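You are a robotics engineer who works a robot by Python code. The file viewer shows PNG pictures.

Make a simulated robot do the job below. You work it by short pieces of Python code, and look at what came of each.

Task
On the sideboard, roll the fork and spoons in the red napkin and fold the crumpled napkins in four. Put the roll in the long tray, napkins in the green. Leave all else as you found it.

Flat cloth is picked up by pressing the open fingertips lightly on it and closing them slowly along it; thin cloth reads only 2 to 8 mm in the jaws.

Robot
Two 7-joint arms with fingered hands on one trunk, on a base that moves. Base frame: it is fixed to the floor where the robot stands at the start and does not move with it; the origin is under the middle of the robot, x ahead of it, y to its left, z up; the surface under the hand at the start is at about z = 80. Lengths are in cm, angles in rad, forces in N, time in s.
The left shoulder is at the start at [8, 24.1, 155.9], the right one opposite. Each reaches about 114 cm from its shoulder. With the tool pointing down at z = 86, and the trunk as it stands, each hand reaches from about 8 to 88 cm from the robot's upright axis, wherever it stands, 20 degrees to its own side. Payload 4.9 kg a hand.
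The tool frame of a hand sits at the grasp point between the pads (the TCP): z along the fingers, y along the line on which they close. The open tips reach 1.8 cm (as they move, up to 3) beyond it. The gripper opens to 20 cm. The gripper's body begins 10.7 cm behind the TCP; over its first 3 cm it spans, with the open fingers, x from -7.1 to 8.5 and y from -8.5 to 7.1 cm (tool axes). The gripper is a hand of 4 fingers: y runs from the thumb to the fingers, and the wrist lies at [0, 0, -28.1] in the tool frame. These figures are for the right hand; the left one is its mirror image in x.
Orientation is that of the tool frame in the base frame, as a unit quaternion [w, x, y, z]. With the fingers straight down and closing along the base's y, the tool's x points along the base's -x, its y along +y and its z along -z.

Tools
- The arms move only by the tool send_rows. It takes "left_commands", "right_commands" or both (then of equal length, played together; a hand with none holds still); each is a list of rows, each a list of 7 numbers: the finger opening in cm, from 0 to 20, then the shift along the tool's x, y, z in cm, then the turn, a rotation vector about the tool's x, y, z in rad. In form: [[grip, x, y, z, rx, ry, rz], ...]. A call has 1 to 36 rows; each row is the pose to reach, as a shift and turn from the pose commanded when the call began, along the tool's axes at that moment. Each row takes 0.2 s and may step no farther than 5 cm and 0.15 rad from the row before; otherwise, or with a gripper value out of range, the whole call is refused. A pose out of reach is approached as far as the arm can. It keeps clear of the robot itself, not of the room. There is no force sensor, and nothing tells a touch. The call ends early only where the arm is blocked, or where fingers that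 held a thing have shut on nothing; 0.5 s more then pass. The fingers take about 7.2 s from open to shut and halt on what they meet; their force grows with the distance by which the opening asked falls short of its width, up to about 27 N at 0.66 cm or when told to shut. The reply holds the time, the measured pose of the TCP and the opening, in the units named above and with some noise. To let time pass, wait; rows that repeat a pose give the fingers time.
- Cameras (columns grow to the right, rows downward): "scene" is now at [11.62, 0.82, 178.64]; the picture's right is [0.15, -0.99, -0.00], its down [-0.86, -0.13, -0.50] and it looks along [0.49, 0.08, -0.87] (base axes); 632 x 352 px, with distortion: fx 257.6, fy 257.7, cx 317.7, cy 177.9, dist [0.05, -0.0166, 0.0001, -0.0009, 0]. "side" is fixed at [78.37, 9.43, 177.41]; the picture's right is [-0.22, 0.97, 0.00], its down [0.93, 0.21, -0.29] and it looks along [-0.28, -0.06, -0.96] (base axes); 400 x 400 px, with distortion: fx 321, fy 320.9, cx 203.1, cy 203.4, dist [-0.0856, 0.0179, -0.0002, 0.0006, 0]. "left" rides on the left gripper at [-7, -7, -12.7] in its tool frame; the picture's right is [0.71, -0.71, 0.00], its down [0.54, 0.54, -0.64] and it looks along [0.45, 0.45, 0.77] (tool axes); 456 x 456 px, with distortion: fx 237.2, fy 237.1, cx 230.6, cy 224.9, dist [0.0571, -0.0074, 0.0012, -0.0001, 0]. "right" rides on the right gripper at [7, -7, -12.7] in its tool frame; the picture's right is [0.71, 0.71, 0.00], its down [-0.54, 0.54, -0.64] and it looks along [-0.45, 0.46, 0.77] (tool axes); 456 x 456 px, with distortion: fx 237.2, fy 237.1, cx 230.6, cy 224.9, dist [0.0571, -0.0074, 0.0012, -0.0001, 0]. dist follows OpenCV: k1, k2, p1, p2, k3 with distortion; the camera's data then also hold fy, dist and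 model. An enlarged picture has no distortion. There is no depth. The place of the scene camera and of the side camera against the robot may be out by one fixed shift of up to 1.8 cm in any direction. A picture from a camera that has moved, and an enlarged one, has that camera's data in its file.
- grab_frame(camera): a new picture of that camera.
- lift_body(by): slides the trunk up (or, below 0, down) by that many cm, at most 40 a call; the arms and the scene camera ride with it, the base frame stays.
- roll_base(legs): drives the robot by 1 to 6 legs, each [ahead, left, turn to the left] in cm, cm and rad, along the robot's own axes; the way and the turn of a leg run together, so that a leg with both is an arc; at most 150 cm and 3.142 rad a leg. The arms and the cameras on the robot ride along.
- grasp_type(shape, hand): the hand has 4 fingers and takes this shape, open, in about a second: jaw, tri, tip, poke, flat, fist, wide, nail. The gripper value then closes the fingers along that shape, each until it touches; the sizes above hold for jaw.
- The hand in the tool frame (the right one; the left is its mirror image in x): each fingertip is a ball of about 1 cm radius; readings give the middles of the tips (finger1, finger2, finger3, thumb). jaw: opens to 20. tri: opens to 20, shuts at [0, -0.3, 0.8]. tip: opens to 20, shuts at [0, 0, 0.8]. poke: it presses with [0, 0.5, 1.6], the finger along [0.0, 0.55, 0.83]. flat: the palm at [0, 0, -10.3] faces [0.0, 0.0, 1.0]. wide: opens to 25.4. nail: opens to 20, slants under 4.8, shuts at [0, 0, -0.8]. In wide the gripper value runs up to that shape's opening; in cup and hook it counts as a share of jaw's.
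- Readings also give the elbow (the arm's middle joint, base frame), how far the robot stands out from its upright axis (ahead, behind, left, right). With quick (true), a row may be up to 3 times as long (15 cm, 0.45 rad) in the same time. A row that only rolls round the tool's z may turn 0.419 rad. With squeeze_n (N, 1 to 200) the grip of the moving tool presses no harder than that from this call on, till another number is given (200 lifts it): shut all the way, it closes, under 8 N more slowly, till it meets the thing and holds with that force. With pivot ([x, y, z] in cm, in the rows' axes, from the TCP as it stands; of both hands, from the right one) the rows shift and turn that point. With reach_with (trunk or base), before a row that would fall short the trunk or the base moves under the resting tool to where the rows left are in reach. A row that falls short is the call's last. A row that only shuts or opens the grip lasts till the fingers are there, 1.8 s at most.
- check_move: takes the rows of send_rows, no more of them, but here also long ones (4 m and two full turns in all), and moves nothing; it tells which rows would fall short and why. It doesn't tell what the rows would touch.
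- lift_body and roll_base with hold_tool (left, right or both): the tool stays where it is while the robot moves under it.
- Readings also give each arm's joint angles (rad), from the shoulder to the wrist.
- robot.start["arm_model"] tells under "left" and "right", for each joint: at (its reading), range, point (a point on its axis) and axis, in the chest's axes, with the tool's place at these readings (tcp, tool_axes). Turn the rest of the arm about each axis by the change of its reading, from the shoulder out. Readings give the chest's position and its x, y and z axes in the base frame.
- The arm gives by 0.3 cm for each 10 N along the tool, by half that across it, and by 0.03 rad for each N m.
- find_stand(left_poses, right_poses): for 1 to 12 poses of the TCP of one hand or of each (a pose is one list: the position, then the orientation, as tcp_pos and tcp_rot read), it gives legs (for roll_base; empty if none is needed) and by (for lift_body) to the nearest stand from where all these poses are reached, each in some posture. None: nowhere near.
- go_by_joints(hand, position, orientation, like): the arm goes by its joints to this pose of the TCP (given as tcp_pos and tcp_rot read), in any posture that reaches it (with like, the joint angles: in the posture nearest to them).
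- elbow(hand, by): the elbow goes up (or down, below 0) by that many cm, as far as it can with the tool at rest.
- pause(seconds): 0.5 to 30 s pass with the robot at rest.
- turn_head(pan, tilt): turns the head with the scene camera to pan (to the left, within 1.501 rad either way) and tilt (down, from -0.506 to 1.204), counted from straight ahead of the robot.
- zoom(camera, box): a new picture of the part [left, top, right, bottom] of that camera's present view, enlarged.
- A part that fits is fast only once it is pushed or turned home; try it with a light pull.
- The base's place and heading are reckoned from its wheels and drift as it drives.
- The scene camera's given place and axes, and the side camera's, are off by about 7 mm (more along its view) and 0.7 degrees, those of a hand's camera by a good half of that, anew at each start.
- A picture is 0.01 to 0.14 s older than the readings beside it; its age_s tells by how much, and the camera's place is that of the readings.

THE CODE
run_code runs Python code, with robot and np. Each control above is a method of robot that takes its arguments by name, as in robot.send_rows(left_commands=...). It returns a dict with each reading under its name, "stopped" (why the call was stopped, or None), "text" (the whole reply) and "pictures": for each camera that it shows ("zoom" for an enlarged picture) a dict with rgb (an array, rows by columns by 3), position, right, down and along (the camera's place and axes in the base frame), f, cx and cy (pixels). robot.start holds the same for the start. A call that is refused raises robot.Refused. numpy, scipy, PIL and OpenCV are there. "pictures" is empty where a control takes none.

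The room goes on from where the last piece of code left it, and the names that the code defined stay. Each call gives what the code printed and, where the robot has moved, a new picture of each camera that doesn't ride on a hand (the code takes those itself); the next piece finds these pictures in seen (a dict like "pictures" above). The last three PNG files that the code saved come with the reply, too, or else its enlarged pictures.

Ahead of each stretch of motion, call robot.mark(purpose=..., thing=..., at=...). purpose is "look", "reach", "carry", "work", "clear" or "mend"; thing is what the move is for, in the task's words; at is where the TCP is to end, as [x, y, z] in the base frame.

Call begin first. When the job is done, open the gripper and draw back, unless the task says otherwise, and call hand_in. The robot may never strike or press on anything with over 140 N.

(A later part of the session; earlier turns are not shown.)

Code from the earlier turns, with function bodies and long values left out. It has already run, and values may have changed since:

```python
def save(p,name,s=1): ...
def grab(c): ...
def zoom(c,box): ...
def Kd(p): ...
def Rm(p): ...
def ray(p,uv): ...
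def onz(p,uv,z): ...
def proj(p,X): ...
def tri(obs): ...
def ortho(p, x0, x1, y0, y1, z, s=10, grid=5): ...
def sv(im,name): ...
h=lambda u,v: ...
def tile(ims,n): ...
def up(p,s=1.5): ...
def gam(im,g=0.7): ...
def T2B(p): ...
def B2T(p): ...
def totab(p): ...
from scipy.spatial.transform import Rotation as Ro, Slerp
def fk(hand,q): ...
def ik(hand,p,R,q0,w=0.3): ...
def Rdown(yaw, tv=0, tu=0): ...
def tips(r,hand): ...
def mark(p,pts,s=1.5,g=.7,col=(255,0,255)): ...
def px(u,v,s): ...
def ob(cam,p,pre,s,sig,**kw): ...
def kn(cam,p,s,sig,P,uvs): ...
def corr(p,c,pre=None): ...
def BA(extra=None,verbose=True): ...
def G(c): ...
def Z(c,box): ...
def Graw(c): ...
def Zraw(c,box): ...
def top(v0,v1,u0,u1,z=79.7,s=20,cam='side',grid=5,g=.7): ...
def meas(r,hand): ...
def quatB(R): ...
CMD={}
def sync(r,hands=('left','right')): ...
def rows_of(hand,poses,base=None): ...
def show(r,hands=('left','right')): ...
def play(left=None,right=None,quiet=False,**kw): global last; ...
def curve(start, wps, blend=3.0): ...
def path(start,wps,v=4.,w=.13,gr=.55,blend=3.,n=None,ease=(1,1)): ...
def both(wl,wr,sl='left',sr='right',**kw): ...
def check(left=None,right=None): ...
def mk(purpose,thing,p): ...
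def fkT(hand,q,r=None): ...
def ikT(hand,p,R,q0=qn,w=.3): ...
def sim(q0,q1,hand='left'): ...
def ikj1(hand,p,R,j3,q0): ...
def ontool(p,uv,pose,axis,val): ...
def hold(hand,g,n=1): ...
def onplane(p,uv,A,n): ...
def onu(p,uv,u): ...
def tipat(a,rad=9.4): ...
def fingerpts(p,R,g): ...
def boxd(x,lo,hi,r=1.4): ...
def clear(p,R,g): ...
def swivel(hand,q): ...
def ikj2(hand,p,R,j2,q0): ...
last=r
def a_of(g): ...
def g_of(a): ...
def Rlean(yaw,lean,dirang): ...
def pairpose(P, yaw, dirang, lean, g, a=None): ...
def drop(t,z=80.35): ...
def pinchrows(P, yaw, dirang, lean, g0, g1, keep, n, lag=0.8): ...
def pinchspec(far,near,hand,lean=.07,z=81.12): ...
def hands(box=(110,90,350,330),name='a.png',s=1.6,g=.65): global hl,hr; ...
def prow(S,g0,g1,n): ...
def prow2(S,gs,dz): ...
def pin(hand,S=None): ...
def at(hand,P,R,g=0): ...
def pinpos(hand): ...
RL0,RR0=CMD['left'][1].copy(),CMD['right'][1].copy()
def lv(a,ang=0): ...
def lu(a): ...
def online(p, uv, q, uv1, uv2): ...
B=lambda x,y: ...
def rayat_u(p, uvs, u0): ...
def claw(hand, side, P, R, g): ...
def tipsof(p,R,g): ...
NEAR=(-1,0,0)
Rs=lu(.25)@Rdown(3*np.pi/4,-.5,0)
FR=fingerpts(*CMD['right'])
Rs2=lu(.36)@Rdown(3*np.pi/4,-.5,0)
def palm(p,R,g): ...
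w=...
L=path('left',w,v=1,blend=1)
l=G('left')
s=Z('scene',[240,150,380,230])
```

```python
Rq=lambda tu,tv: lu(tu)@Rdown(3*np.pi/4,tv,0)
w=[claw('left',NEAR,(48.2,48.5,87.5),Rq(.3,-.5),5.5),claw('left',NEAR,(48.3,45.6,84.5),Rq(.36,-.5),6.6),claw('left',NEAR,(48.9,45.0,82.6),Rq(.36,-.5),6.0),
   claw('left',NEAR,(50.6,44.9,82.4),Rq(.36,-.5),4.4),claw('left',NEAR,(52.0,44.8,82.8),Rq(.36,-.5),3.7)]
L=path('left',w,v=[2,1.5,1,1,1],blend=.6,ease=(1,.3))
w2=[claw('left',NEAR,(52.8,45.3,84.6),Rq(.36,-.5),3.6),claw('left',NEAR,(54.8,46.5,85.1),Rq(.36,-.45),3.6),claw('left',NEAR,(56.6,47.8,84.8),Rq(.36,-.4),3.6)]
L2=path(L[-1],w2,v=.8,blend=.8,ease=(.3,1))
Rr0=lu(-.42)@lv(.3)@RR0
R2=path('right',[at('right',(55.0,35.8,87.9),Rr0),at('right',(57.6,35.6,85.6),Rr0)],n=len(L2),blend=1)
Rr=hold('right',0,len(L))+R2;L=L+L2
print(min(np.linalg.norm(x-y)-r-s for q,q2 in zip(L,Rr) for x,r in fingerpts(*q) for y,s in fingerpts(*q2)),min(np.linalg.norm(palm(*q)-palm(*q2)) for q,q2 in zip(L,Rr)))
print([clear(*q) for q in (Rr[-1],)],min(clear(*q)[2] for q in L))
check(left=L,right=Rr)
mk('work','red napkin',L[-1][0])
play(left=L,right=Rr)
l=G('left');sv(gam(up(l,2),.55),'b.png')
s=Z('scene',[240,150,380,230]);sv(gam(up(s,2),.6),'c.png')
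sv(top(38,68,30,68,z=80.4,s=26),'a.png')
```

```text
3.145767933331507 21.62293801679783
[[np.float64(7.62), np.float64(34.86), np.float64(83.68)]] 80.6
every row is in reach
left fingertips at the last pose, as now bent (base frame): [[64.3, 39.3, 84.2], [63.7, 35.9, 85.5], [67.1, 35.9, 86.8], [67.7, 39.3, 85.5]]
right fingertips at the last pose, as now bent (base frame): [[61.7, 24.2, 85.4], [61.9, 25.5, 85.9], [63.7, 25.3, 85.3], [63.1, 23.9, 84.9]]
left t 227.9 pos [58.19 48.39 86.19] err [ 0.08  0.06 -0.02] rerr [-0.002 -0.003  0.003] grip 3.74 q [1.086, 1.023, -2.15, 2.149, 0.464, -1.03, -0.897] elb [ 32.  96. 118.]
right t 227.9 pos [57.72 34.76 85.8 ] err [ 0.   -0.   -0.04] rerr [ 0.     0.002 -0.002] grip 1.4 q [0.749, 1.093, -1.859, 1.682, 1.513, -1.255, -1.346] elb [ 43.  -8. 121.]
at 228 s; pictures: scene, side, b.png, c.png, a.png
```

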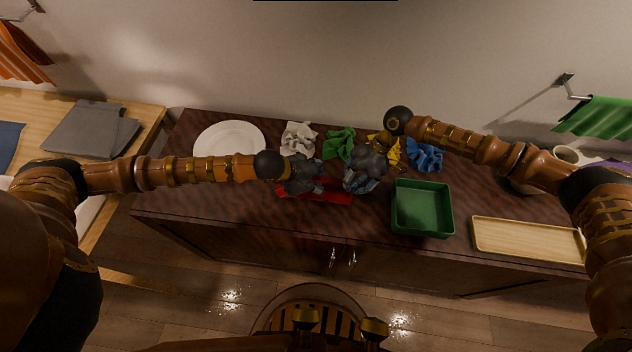

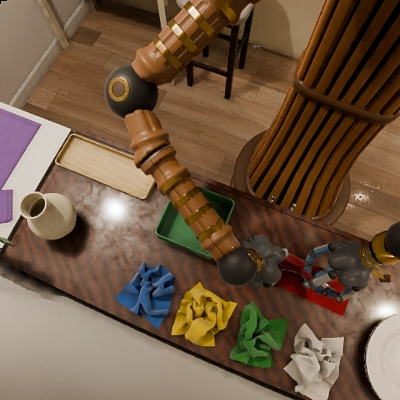

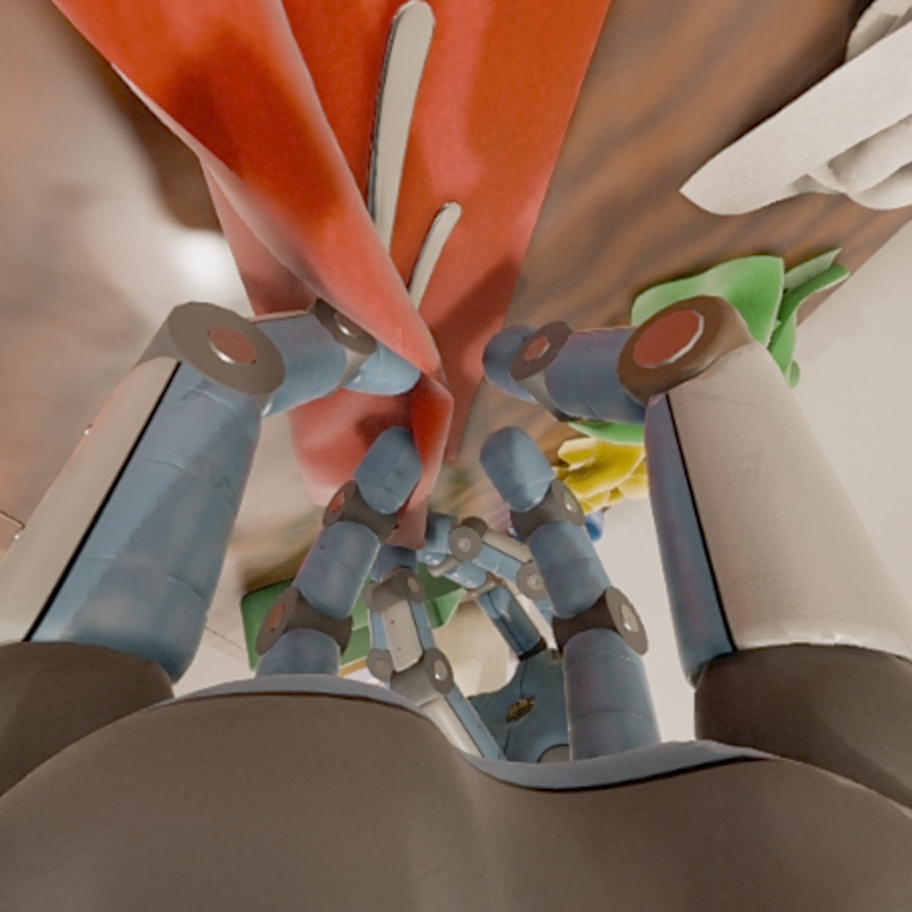

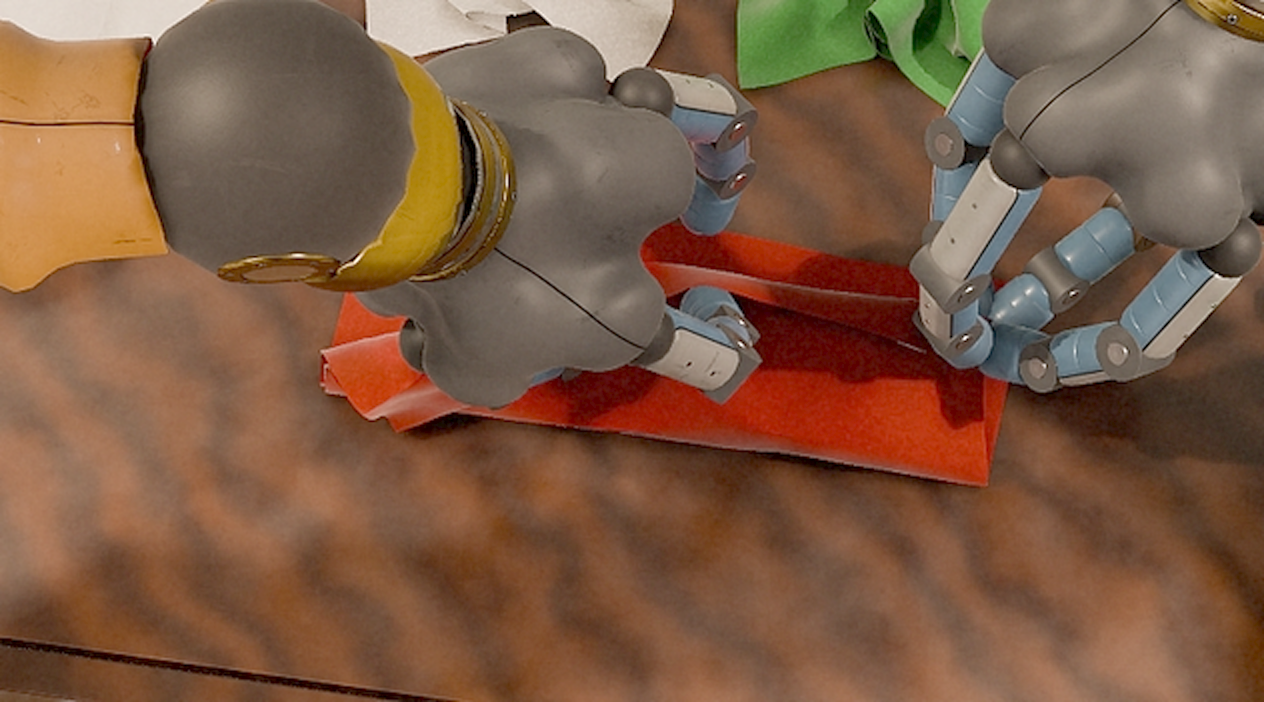

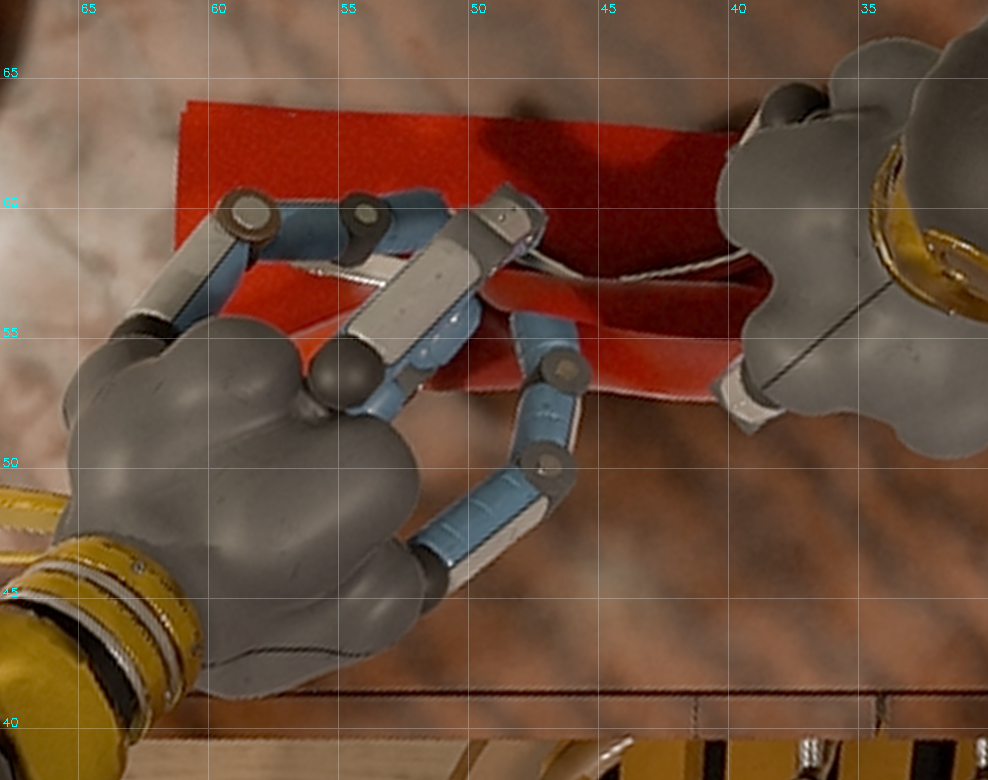

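```python
def tipat(i,P,R,g):
    a=1+g/2;T=np.array([[a,0,.8],[0,a,.8],[-a,0,.8],[0,-a,.8]])[i]
    return (np.array(P,float)-R@T,R,g)
print(tipsof(*CMD['left']).tolist())
Rp=lambda yaw,tv,tu: Ro.from_rotvec([0,0,yaw]).as_matrix()@Rq(tu,tv)
w=[tipat(2,(55.8,52.0,84.2),Rp(.25,-.5,.3),3.6),tipat(2,(55.0,56.6,84.15),Rp(.45,-.55,.25),3.6)]
for x in w: print(tipsof(*x).tolist())
L=path('left',w,v=.9,blend=1)
check(left=L)
mk('work','red napkin',L[-1][0])
play(left=L)
l=G('left');sv(gam(up(l,2),.55),'b.png')
s=Z('scene',[240,150,380,230]);sv(gam(up(s,2),.6),'c.png')
sv(top(38,68,30,68,z=80.4,s=26),'a.png')
```

```text
[[60.2, 46.5, 86.9], [56.6, 45.9, 85.5], [56.6, 49.7, 84.1], [60.2, 50.2, 85.5]]
[[60.0, 49.7, 87.2], [56.7, 48.3, 85.4], [55.8, 52.0, 84.2], [59.0, 53.4, 86.0]]
[[59.5, 55.1, 87.1], [56.7, 53.1, 85.1], [55.0, 56.6, 84.2], [57.8, 58.5, 86.2]]
every row is in reach
left fingertips at the last pose, as now bent (base frame): [[63.8, 46.5, 84.2], [64.8, 42.9, 85.1], [67.9, 44.4, 87.1], [66.8, 47.9, 86.1]]
left t 230.5 pos [56.82 55.83 86.32] err [0.03 0.02 0.02] rerr [-0.001  0.004  0.001] grip 3.74 q [1.222, 0.853, -2.244, 2.234, 0.051, -1.459, -0.557] elb [ 26.  93. 112.]
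at 231 s; pictures: scene, side, b.png, c.png, a.png
```

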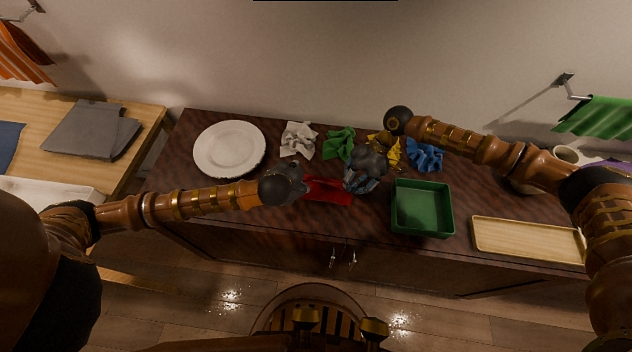

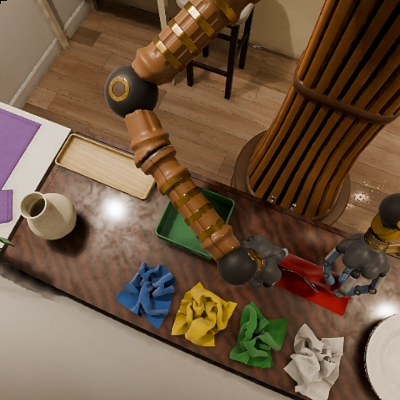

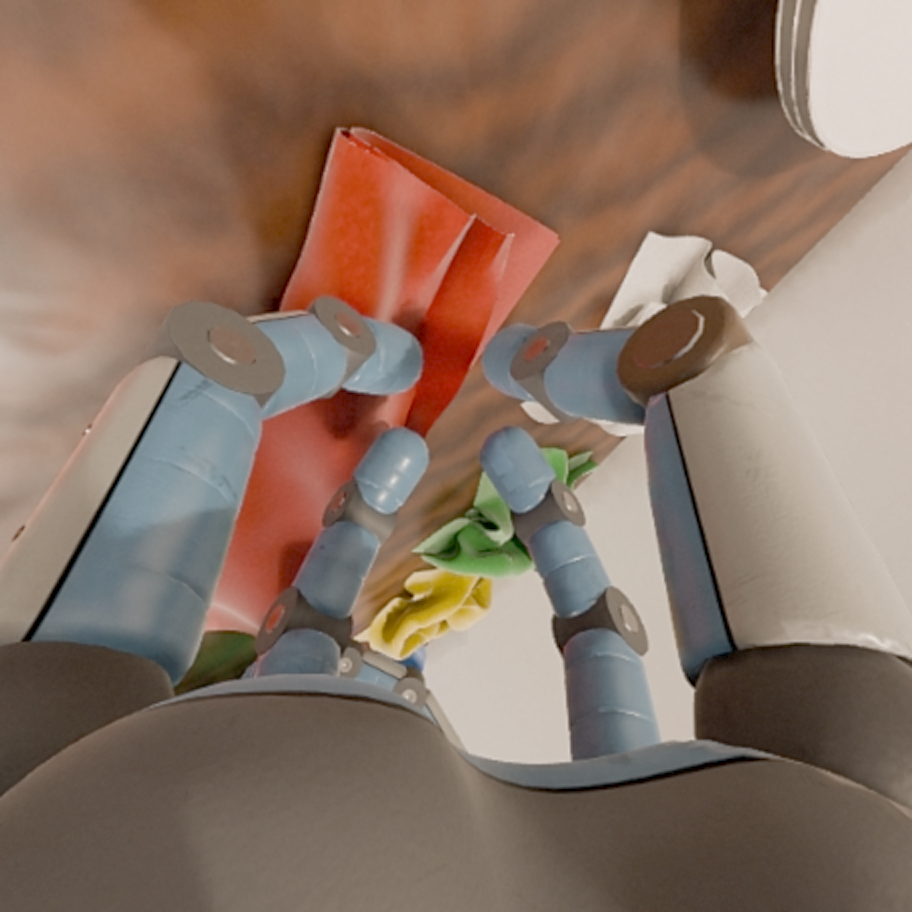

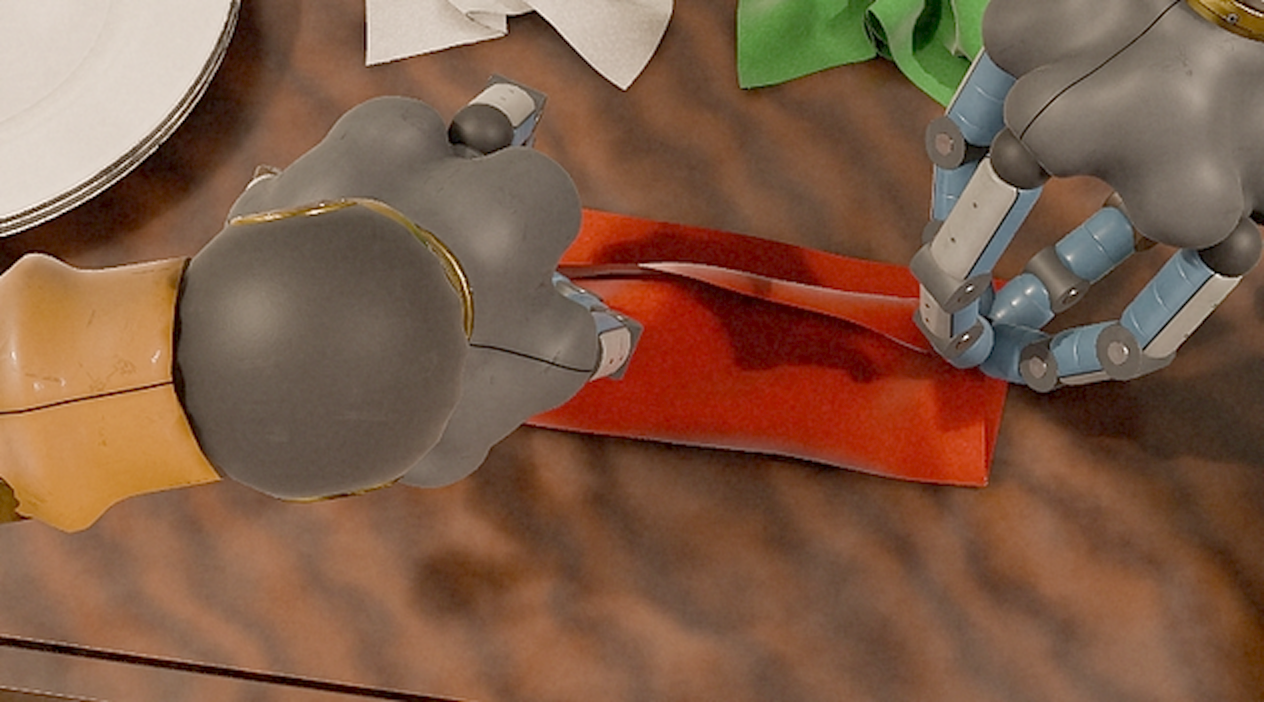

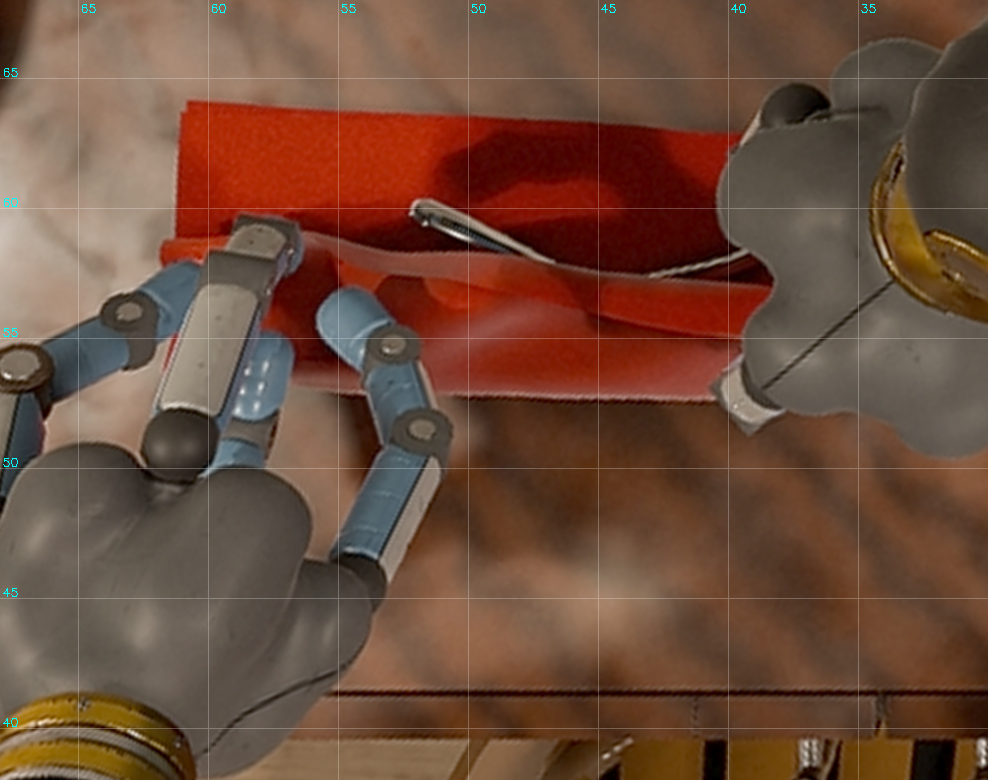

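```python
cl=CMD['left']
Rr1=lu(-.2)@lv(.25)@RR0
pd=at('right',(58.3,35.4,82.4),Rr1)
Rr=path('right',[at('right',(58.4,35.5,84.2),lu(-.3)@lv(.28)@RR0),pd],v=.9,blend=1)
Rr+=[(pd[0],pd[1],g) for g in(.5,1.0,1.5,2.0)]
hr_=pairpose((61.8,36.2,87.5),np.pi/4-.03,np.pi,.2,g_of(2.75))
Rr+=path(Rr[-1],[(pd[0]+[.4,-.3,3.0],pd[1],3.6),hr_],v=1.6,blend=1.5)
hl_=pairpose((62.9,58.0,87.5),3*np.pi/4,np.pi,.2,g_of(2.75))
L=hold('left',cl[2],4)+path('left',[(cl[0]+[-.3,.5,3.2],cl[1],4),hl_],v=1.6,blend=1.5,n=len(Rr)-4)
check(left=L,right=Rr)
mk('work','red napkin',pd[0])
play(left=L,right=Rr)
hands((60,60,400,400),'b.png',s=1.6,g=.55)
s=Z('scene',[240,150,380,230]);sv(gam(up(s,2),.6),'c.png')
sv(top(43,73,30,68,z=80.4,s=26),'a.png')
```

```text
every row is in reach
left fingertips at the last pose, as now bent (base frame): [[72.9, 48.4, 87.6], [72.2, 44.5, 87.6], [76.0, 44.0, 88.4], [76.6, 47.7, 88.4]]
right fingertips at the last pose, as now bent (base frame): [[68.8, 24.2, 88.2], [68.8, 25.7, 88.1], [70.6, 25.4, 88.5], [70.1, 24.0, 88.5]]
left t 235.4 pos [65.41 58.03 88.84] err [-0.02  0.03  0.01] rerr [-0.001  0.     0.002] grip 5.93 q [0.925, 1.103, -1.868, 1.96, 0.84, -1.414, -1.206] elb [ 38.  93. 122.]
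right t 235.4 pos [64.3  36.19 88.8 ] err [-0.04 -0.01 -0.03] rerr [ 0.002 -0.003  0.001] grip 5.89 q [0.553, 1.276, -1.957, 1.894, 0.944, -1.299, -0.822] elb [ 50.  -3. 128.]
at 235 s; pictures: scene, side, b.png, c.png, a.png
```

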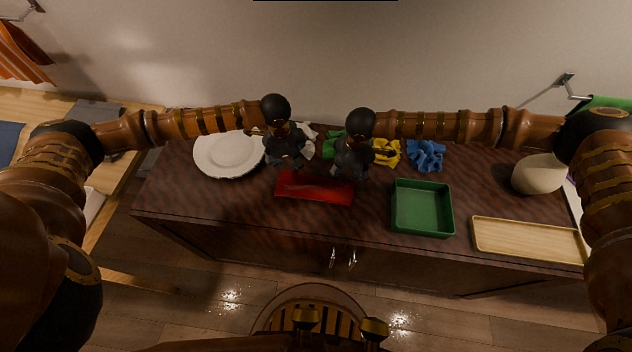

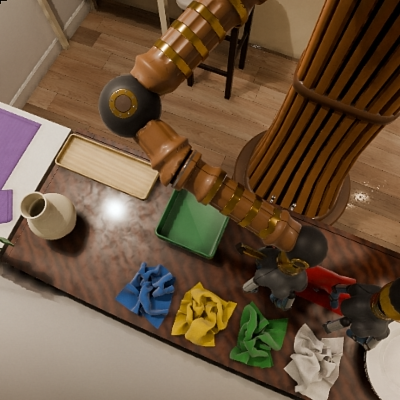

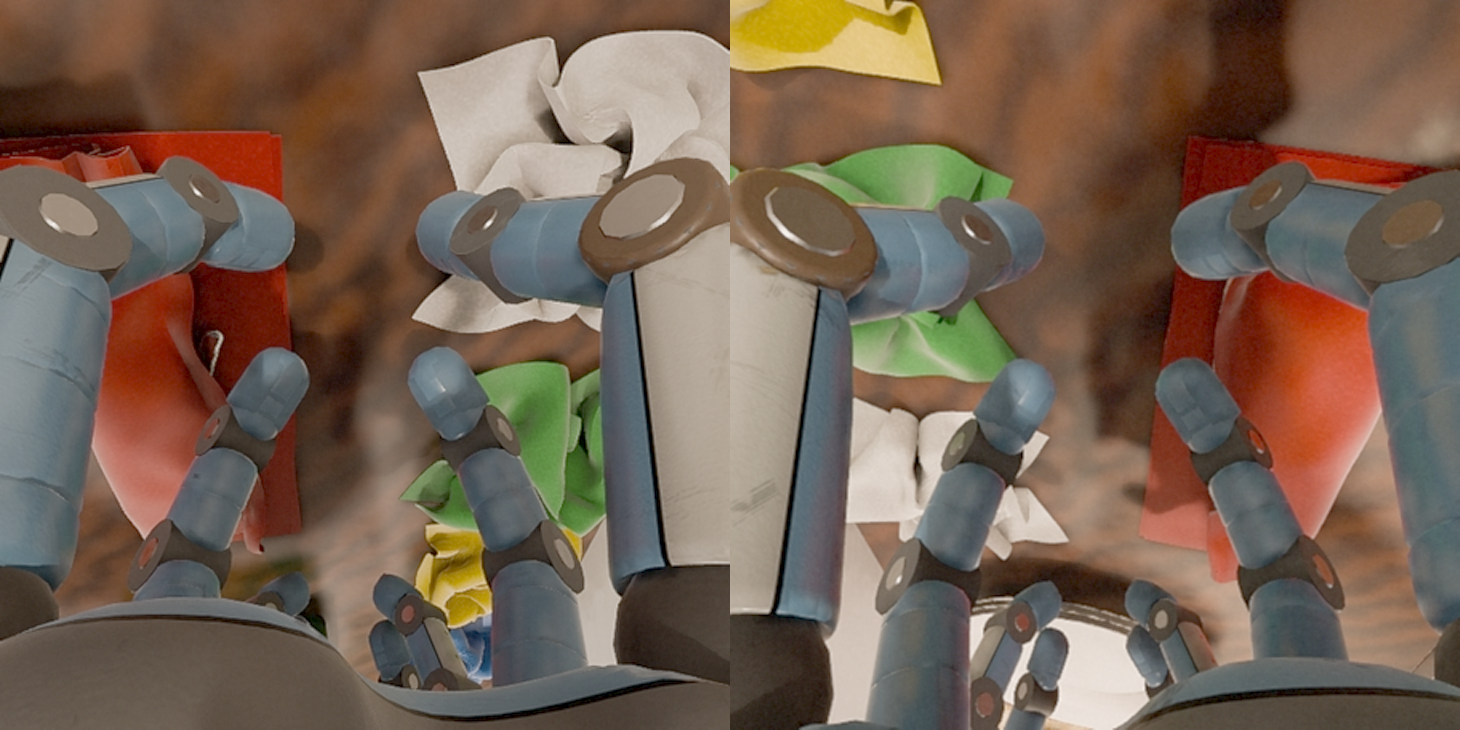

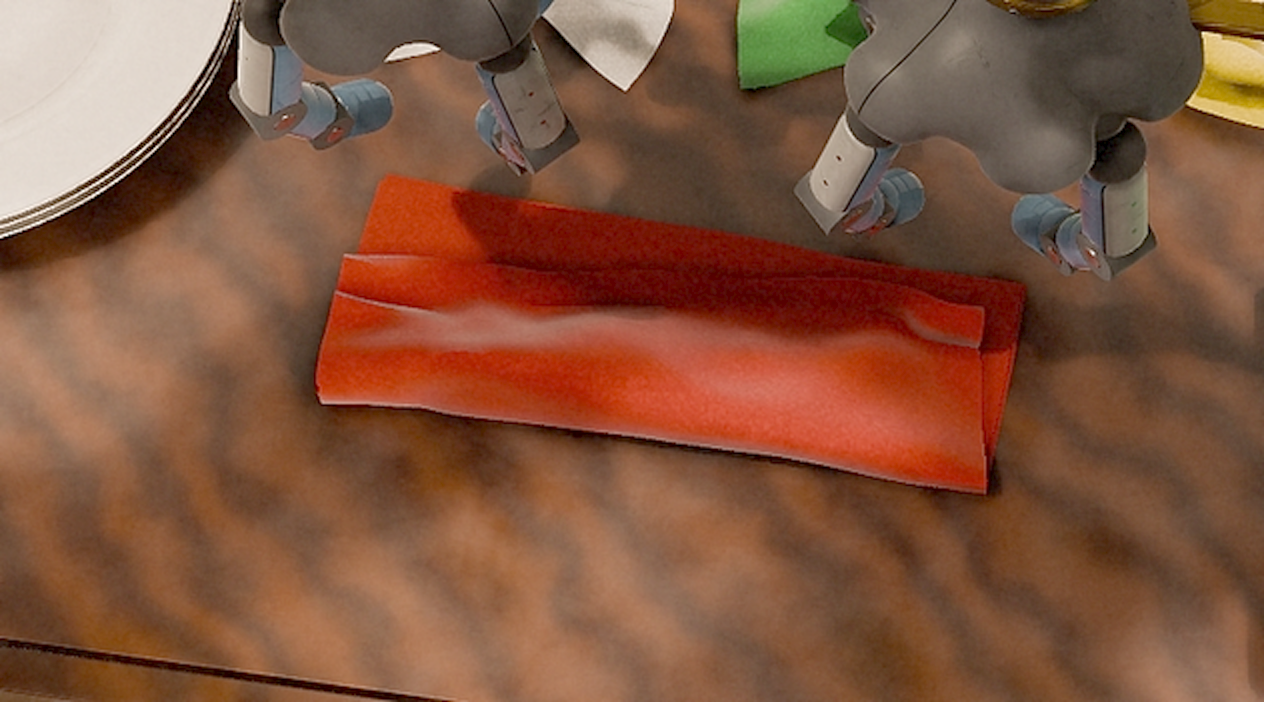

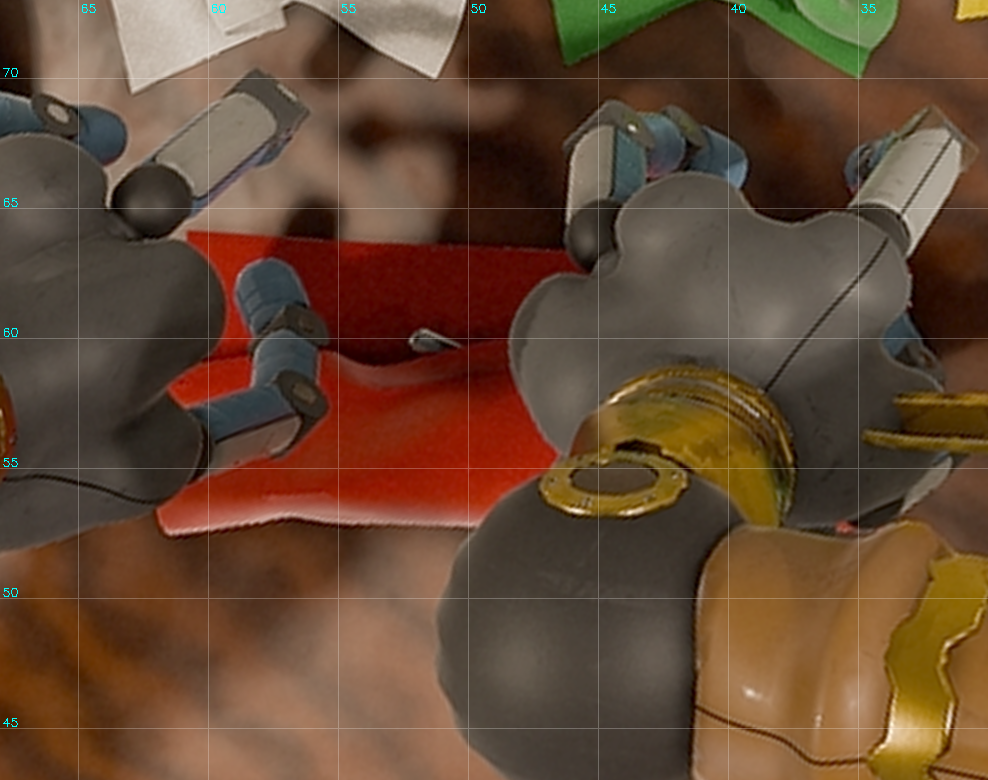

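```python
a=Z('left',[60,100,210,250]);b=Z('left',[90,200,230,340]);c=Z('right',[250,100,400,250]);d=Z('right',[230,200,370,340])
sv(np.hstack([gam(up(a,1.6),.5),gam(up(b,1.6),.5)]),'a.png');sv(np.hstack([gam(up(c,1.6),.5),gam(up(d,1.6),.5)]),'b.png')
e=Z('scene',[272,164,360,212]);sv(gam(up(e,2),.5),'c.png')
```

```text
at 235 s; pictures: a.png, b.png, c.png
```

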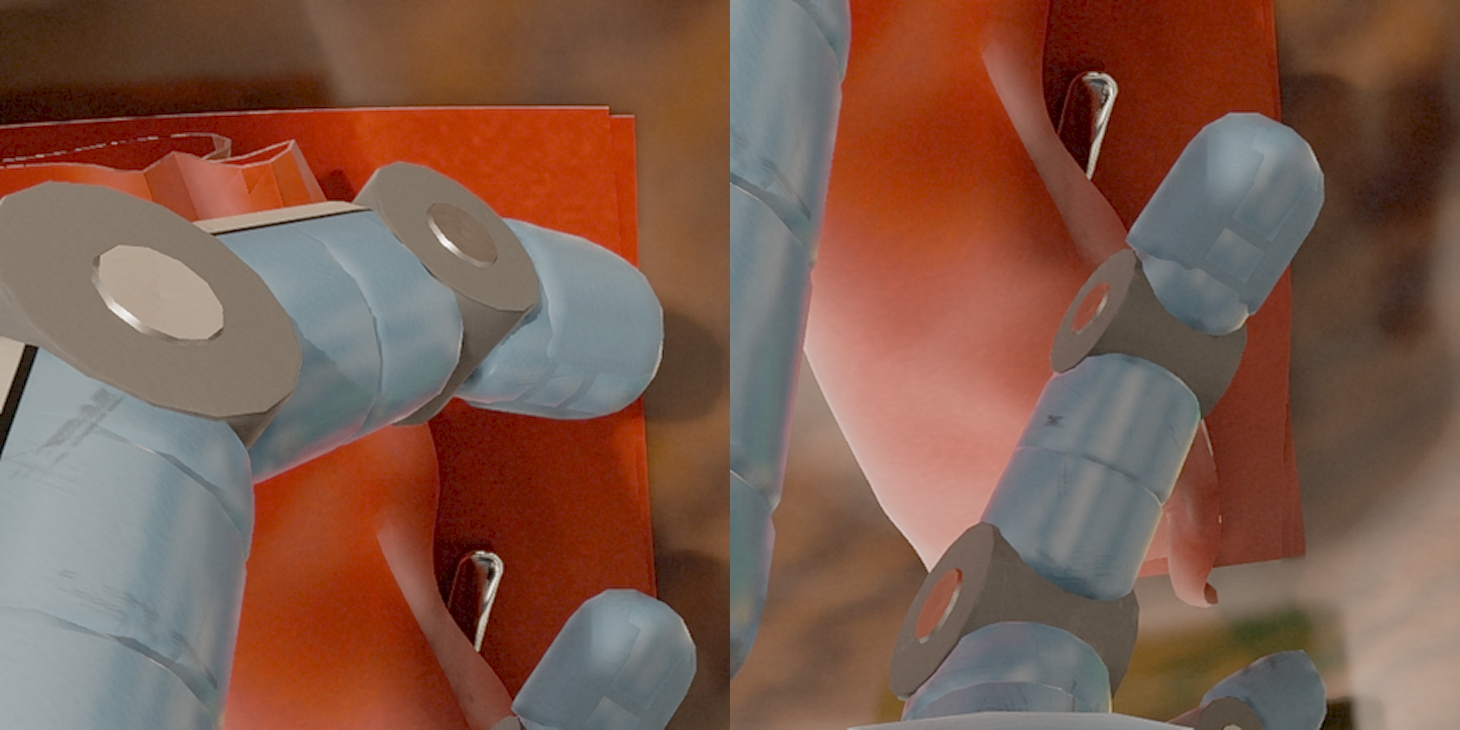

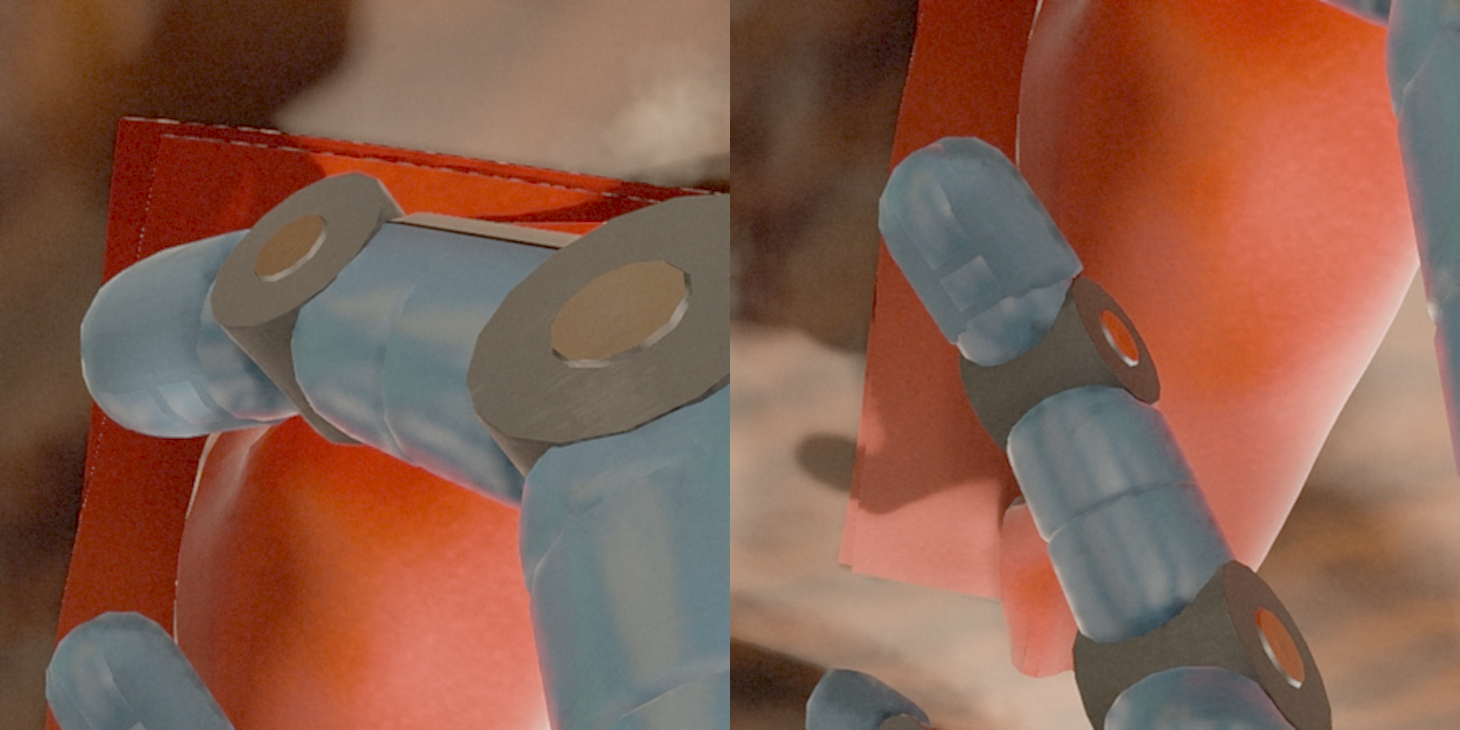

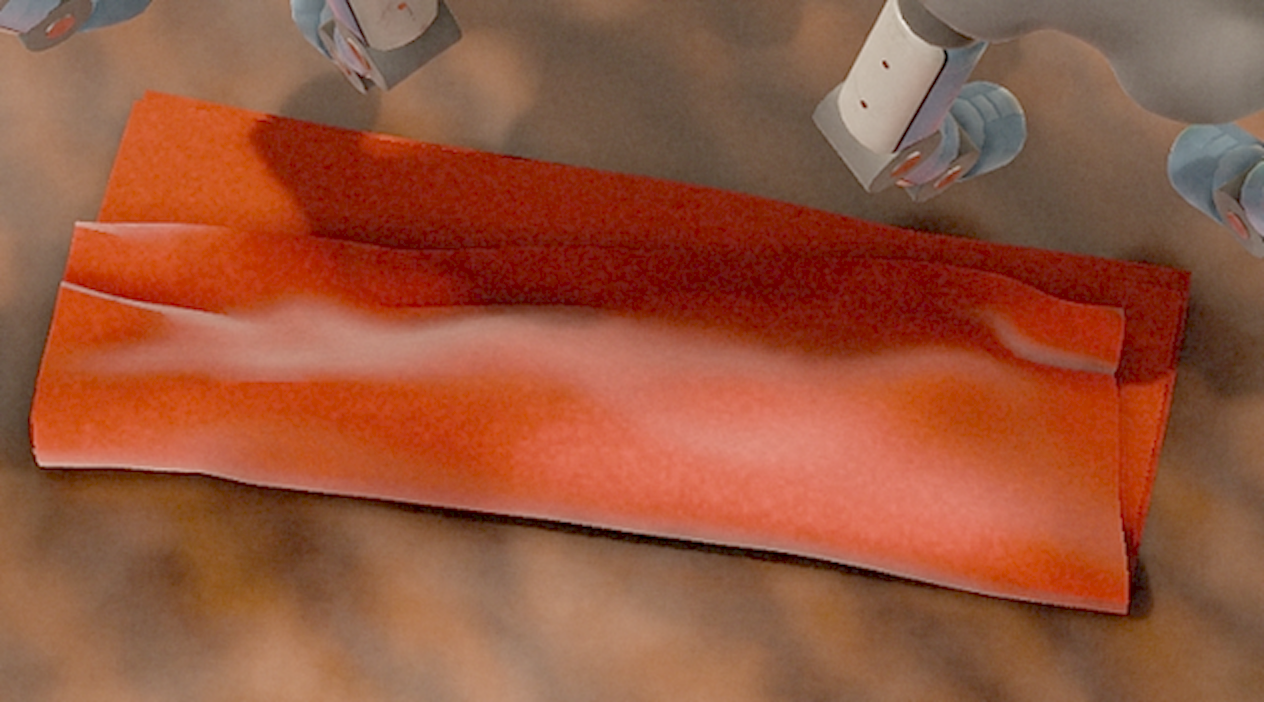

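```python
A=lambda x,y:px(x,y,1.6)
print('FL top',onz(a,A(609,107),80.35).round(2),'bottom',onz(a,A(636,116),80.15).round(2),'edge',onz(a,A(645,430),80.2).round(2),onz(a,A(655,590),80.2).round(2))
print('FR bottom',onz(c,A(121,118),80.15).round(2),'top',onz(c,A(161,136),80.35).round(2),'edge',onz(c,A(88,460),80.3).round(2),onz(c,A(63,600),80.3).round(2),onz(d,B(895,150),80.3).round(2))
print('hem left corner',tri([(a,A(293,141)),(e,px(77,223,2)),(d,B(1025,675))]))
print('hem right corner',tri([(b,B(1215,600)),(e,px(1124,308,2))]))
for uv in [(205,440),(185,520),(175,630)]:
    print('hem R',[onz(c,A(*uv),z).round(1) for z in(81,82,83,84)])
for uv in [(1000,277),(900,258),(750,258),(600,246),(400,247),(250,228)]:
    print('hem scene',[onz(e,px(*uv,2),z).round(1) for z in(81,82,83,84)])
print('teaspoon end',[onz(a,A(480,560),z).round(1) for z in(80.6,81.2)])
print('fold',[onz(e,px(*uv,2),81).round(1) for uv in[(38,463),(240,482),(550,520),(850,565),(1128,612)]])
```

```text
FL top [63.41 61.36 80.35] bottom [63.86 61.13 80.15] edge [63.42 54.87 80.2 ] [63.24 50.58 80.2 ]
FR bottom [62.64 32.94 80.15] top [61.95 33.15 80.35] edge [62.75 39.7  80.3 ] [63.08 43.49 80.3 ] [63.09 44.22 80.3 ]
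hem left corner (array([58.59, 61.52, 82.42]), [0.27, 0.31, 0.27])
hem right corner (array([60.03, 34.85, 82.28]), [0.25, 0.25])
hem R [array([60.5, 38.6, 81. ]), array([60.6, 38. , 82. ]), array([60.7, 37.4, 83. ]), array([60.7, 36.7, 84. ])]
hem R [array([60.7, 40.5, 81. ]), array([60.7, 39.8, 82. ]), array([60.8, 39.1, 83. ]), array([60.9, 38.4, 84. ])]
hem R [array([60.6, 43.4, 81. ]), array([60.6, 42.6, 82. ]), array([60.7, 41.7, 83. ]), array([60.8, 40.9, 84. ])]
hem scene [array([61.4, 37.9, 81. ]), array([60.9, 37.9, 82. ]), array([60.3, 38. , 83. ]), array([59.8, 38. , 84. ])]
hem scene [array([61.6, 40.5, 81. ]), array([61.1, 40.5, 82. ]), array([60.5, 40.5, 83. ]), array([60. , 40.5, 84. ])]
hem scene [array([61.1, 44.3, 81. ]), array([60.5, 44.3, 82. ]), array([60. , 44.2, 83. ]), array([59.4, 44.2, 84. ])]
hem scene [array([60.8, 48.2, 81. ]), array([60.3, 48.1, 82. ]), array([59.8, 48. , 83. ]), array([59.2, 47.9, 84. ])]
hem scene [array([60.1, 53.3, 81. ]), array([59.5, 53.1, 82. ]), array([59., 53., 83.]), array([58.5, 52.8, 84. ])]
hem scene [array([60.1, 57.2, 81. ]), array([59.5, 57. , 82. ]), array([59. , 56.8, 83. ]), array([58.5, 56.6, 84. ])]
teaspoon end [array([59.6, 52.3, 80.6]), array([59.7, 52.8, 81.2])]
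fold [array([52.7, 61.1, 81. ]), array([52.9, 56. , 81. ]), array([53. , 48.3, 81. ]), array([52.9, 40.8, 81. ]), array([52.6, 33.9, 81. ])]
at 235 s; pictures: none, as the robot has not moved
```

```python
def pspec(fix,mov,hand,dirang,lean,z=81.02):
    # fix: the tip that stays, mov: the one that slides to it; dirang: rough direction of the pair from the hand's axis
    fix=np.array(fix,float);mov=np.array(mov,float);d=fix-mov;span=np.linalg.norm(d);ang=np.arctan2(d[1],d[0])
    c=[ang+np.pi/2,ang-np.pi/2];da=max(c,key=lambda x:np.cos(x-dirang))
    y0=3*np.pi/4 if hand=='left' else np.pi/4
    off=(da+np.pi/4)%(np.pi/2)-np.pi/4
    return dict(P=np.r_[(fix+mov)/2,z],yaw=y0+off,dirang=da,lean=lean,g=g_of(span/2),keep=np.r_[d/span,0])
def ppose(S,dz=0,dv=0): return pairpose(S['P']+[dv,0,dz],S['yaw'],S['dirang'],S['lean'],S['g'])
SL=pspec((62.55,55.5),(62.65,61.0),'left',np.pi,.12);SR=pspec((61.95,38.9),(61.4,33.5),'right',np.pi,.12)
print(SL,SR)
L,R_=both([ppose(SL,3,.6),ppose(SL,.8,.4),ppose(SL,.3),ppose(SL)],[ppose(SR,3.5,1.0),ppose(SR,.8,1.0),ppose(SR,.3),ppose(SR)],v=[2,1.5,.7,.3],blend=.5)
mk('reach','red napkin',R_[-1][0])
play(left=L,right=R_)
print(tips(last,'left').round(2));print(tips(last,'right').round(2))
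hands((110,90,350,330),'a.png',s=1.6,g=.55)
n=9
dz=np.interp(range(n),[0,3,n-1],[0,-.12,-.2])
play(left=prow2(SL,np.linspace(SL['g'],2.7,n+1)[1:],dz),right=prow2(SR,np.linspace(SR['g'],2.7,n+1)[1:],dz))
print(tips(last,'left').round(2));print(tips(last,'right').round(2))
hands((130,110,330,310),'b.png',s=1.6,g=.55)
s=Z('scene',[255,150,375,218]);sv(gam(up(s,2),.6),'c.png')
```

```text
{'P': array([62.6 , 58.25, 81.02]), 'yaw': np.float64(2.338014675119366), 'dirang': np.float64(-3.159772468662772), 'lean': 0.12, 'g': np.float64(5.779460135510691), 'keep': array([-0.01817881, -0.99983475,  0.        ])} {'P': array([61.675, 36.2  , 81.02 ]), 'yaw': np.float64(0.6838963323914946), 'dirang': np.float64(3.0400908225838394), 'lean': 0.12, 'g': np.float64(5.676262111210115), 'keep': array([0.10132763, 0.99485311, 0.        ])}
left t 237.5 pos [65.22 58.21 82.3 ] err [-0.02  0.01  0.16] rerr [-0.001  0.003  0.001] grip 5.89 q [0.892, 1.049, -1.909, 1.805, 0.869, -1.344, -1.299] elb [ 39.  92. 120.]
right t 237.5 pos [64.28 35.9  82.29] err [ 0.02 -0.03  0.15] rerr [-0.002  0.001  0.002] grip 5.69 q [0.52, 1.196, -1.988, 1.733, 0.979, -1.243, -0.846] elb [ 49.  -1. 125.]
[[62.66 60.87 81.18]
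 [62.63 55.55 81.26]
 [67.99 55.43 81.86]
 [68.08 60.88 81.81]]
[[61.59 33.55 81.23]
 [62.02 38.88 81.19]
 [67.35 38.29 81.77]
 [66.73 32.95 81.89]]
left t 239.8 pos [64.16 57.11 81.9 ] err [ 0.02 -0.02  0.09] rerr [-0.001  0.001  0.003] grip 3.12 q [0.887, 1.035, -1.922, 1.822, 0.846, -1.353, -1.269] elb [ 38.  91. 119.]
right t 239.8 pos [63.28 37.03 81.88] err [-0.04 -0.06  0.07] rerr [-0.002  0.001  0.004] grip 2.81 q [0.504, 1.182, -1.988, 1.738, 0.965, -1.253, -0.822] elb [ 49.  -0. 124.]
[[62.7  58.61 81.26]
 [62.79 55.61 81.13]
 [65.7  55.61 81.48]
 [65.83 58.64 81.33]]
[[61.93 35.81 81.24]
 [62.17 38.64 81.2 ]
 [64.7  38.17 81.46]
 [64.65 35.5  81.51]]
at 240 s; pictures: scene, side, a.png, b.png, c.png
```

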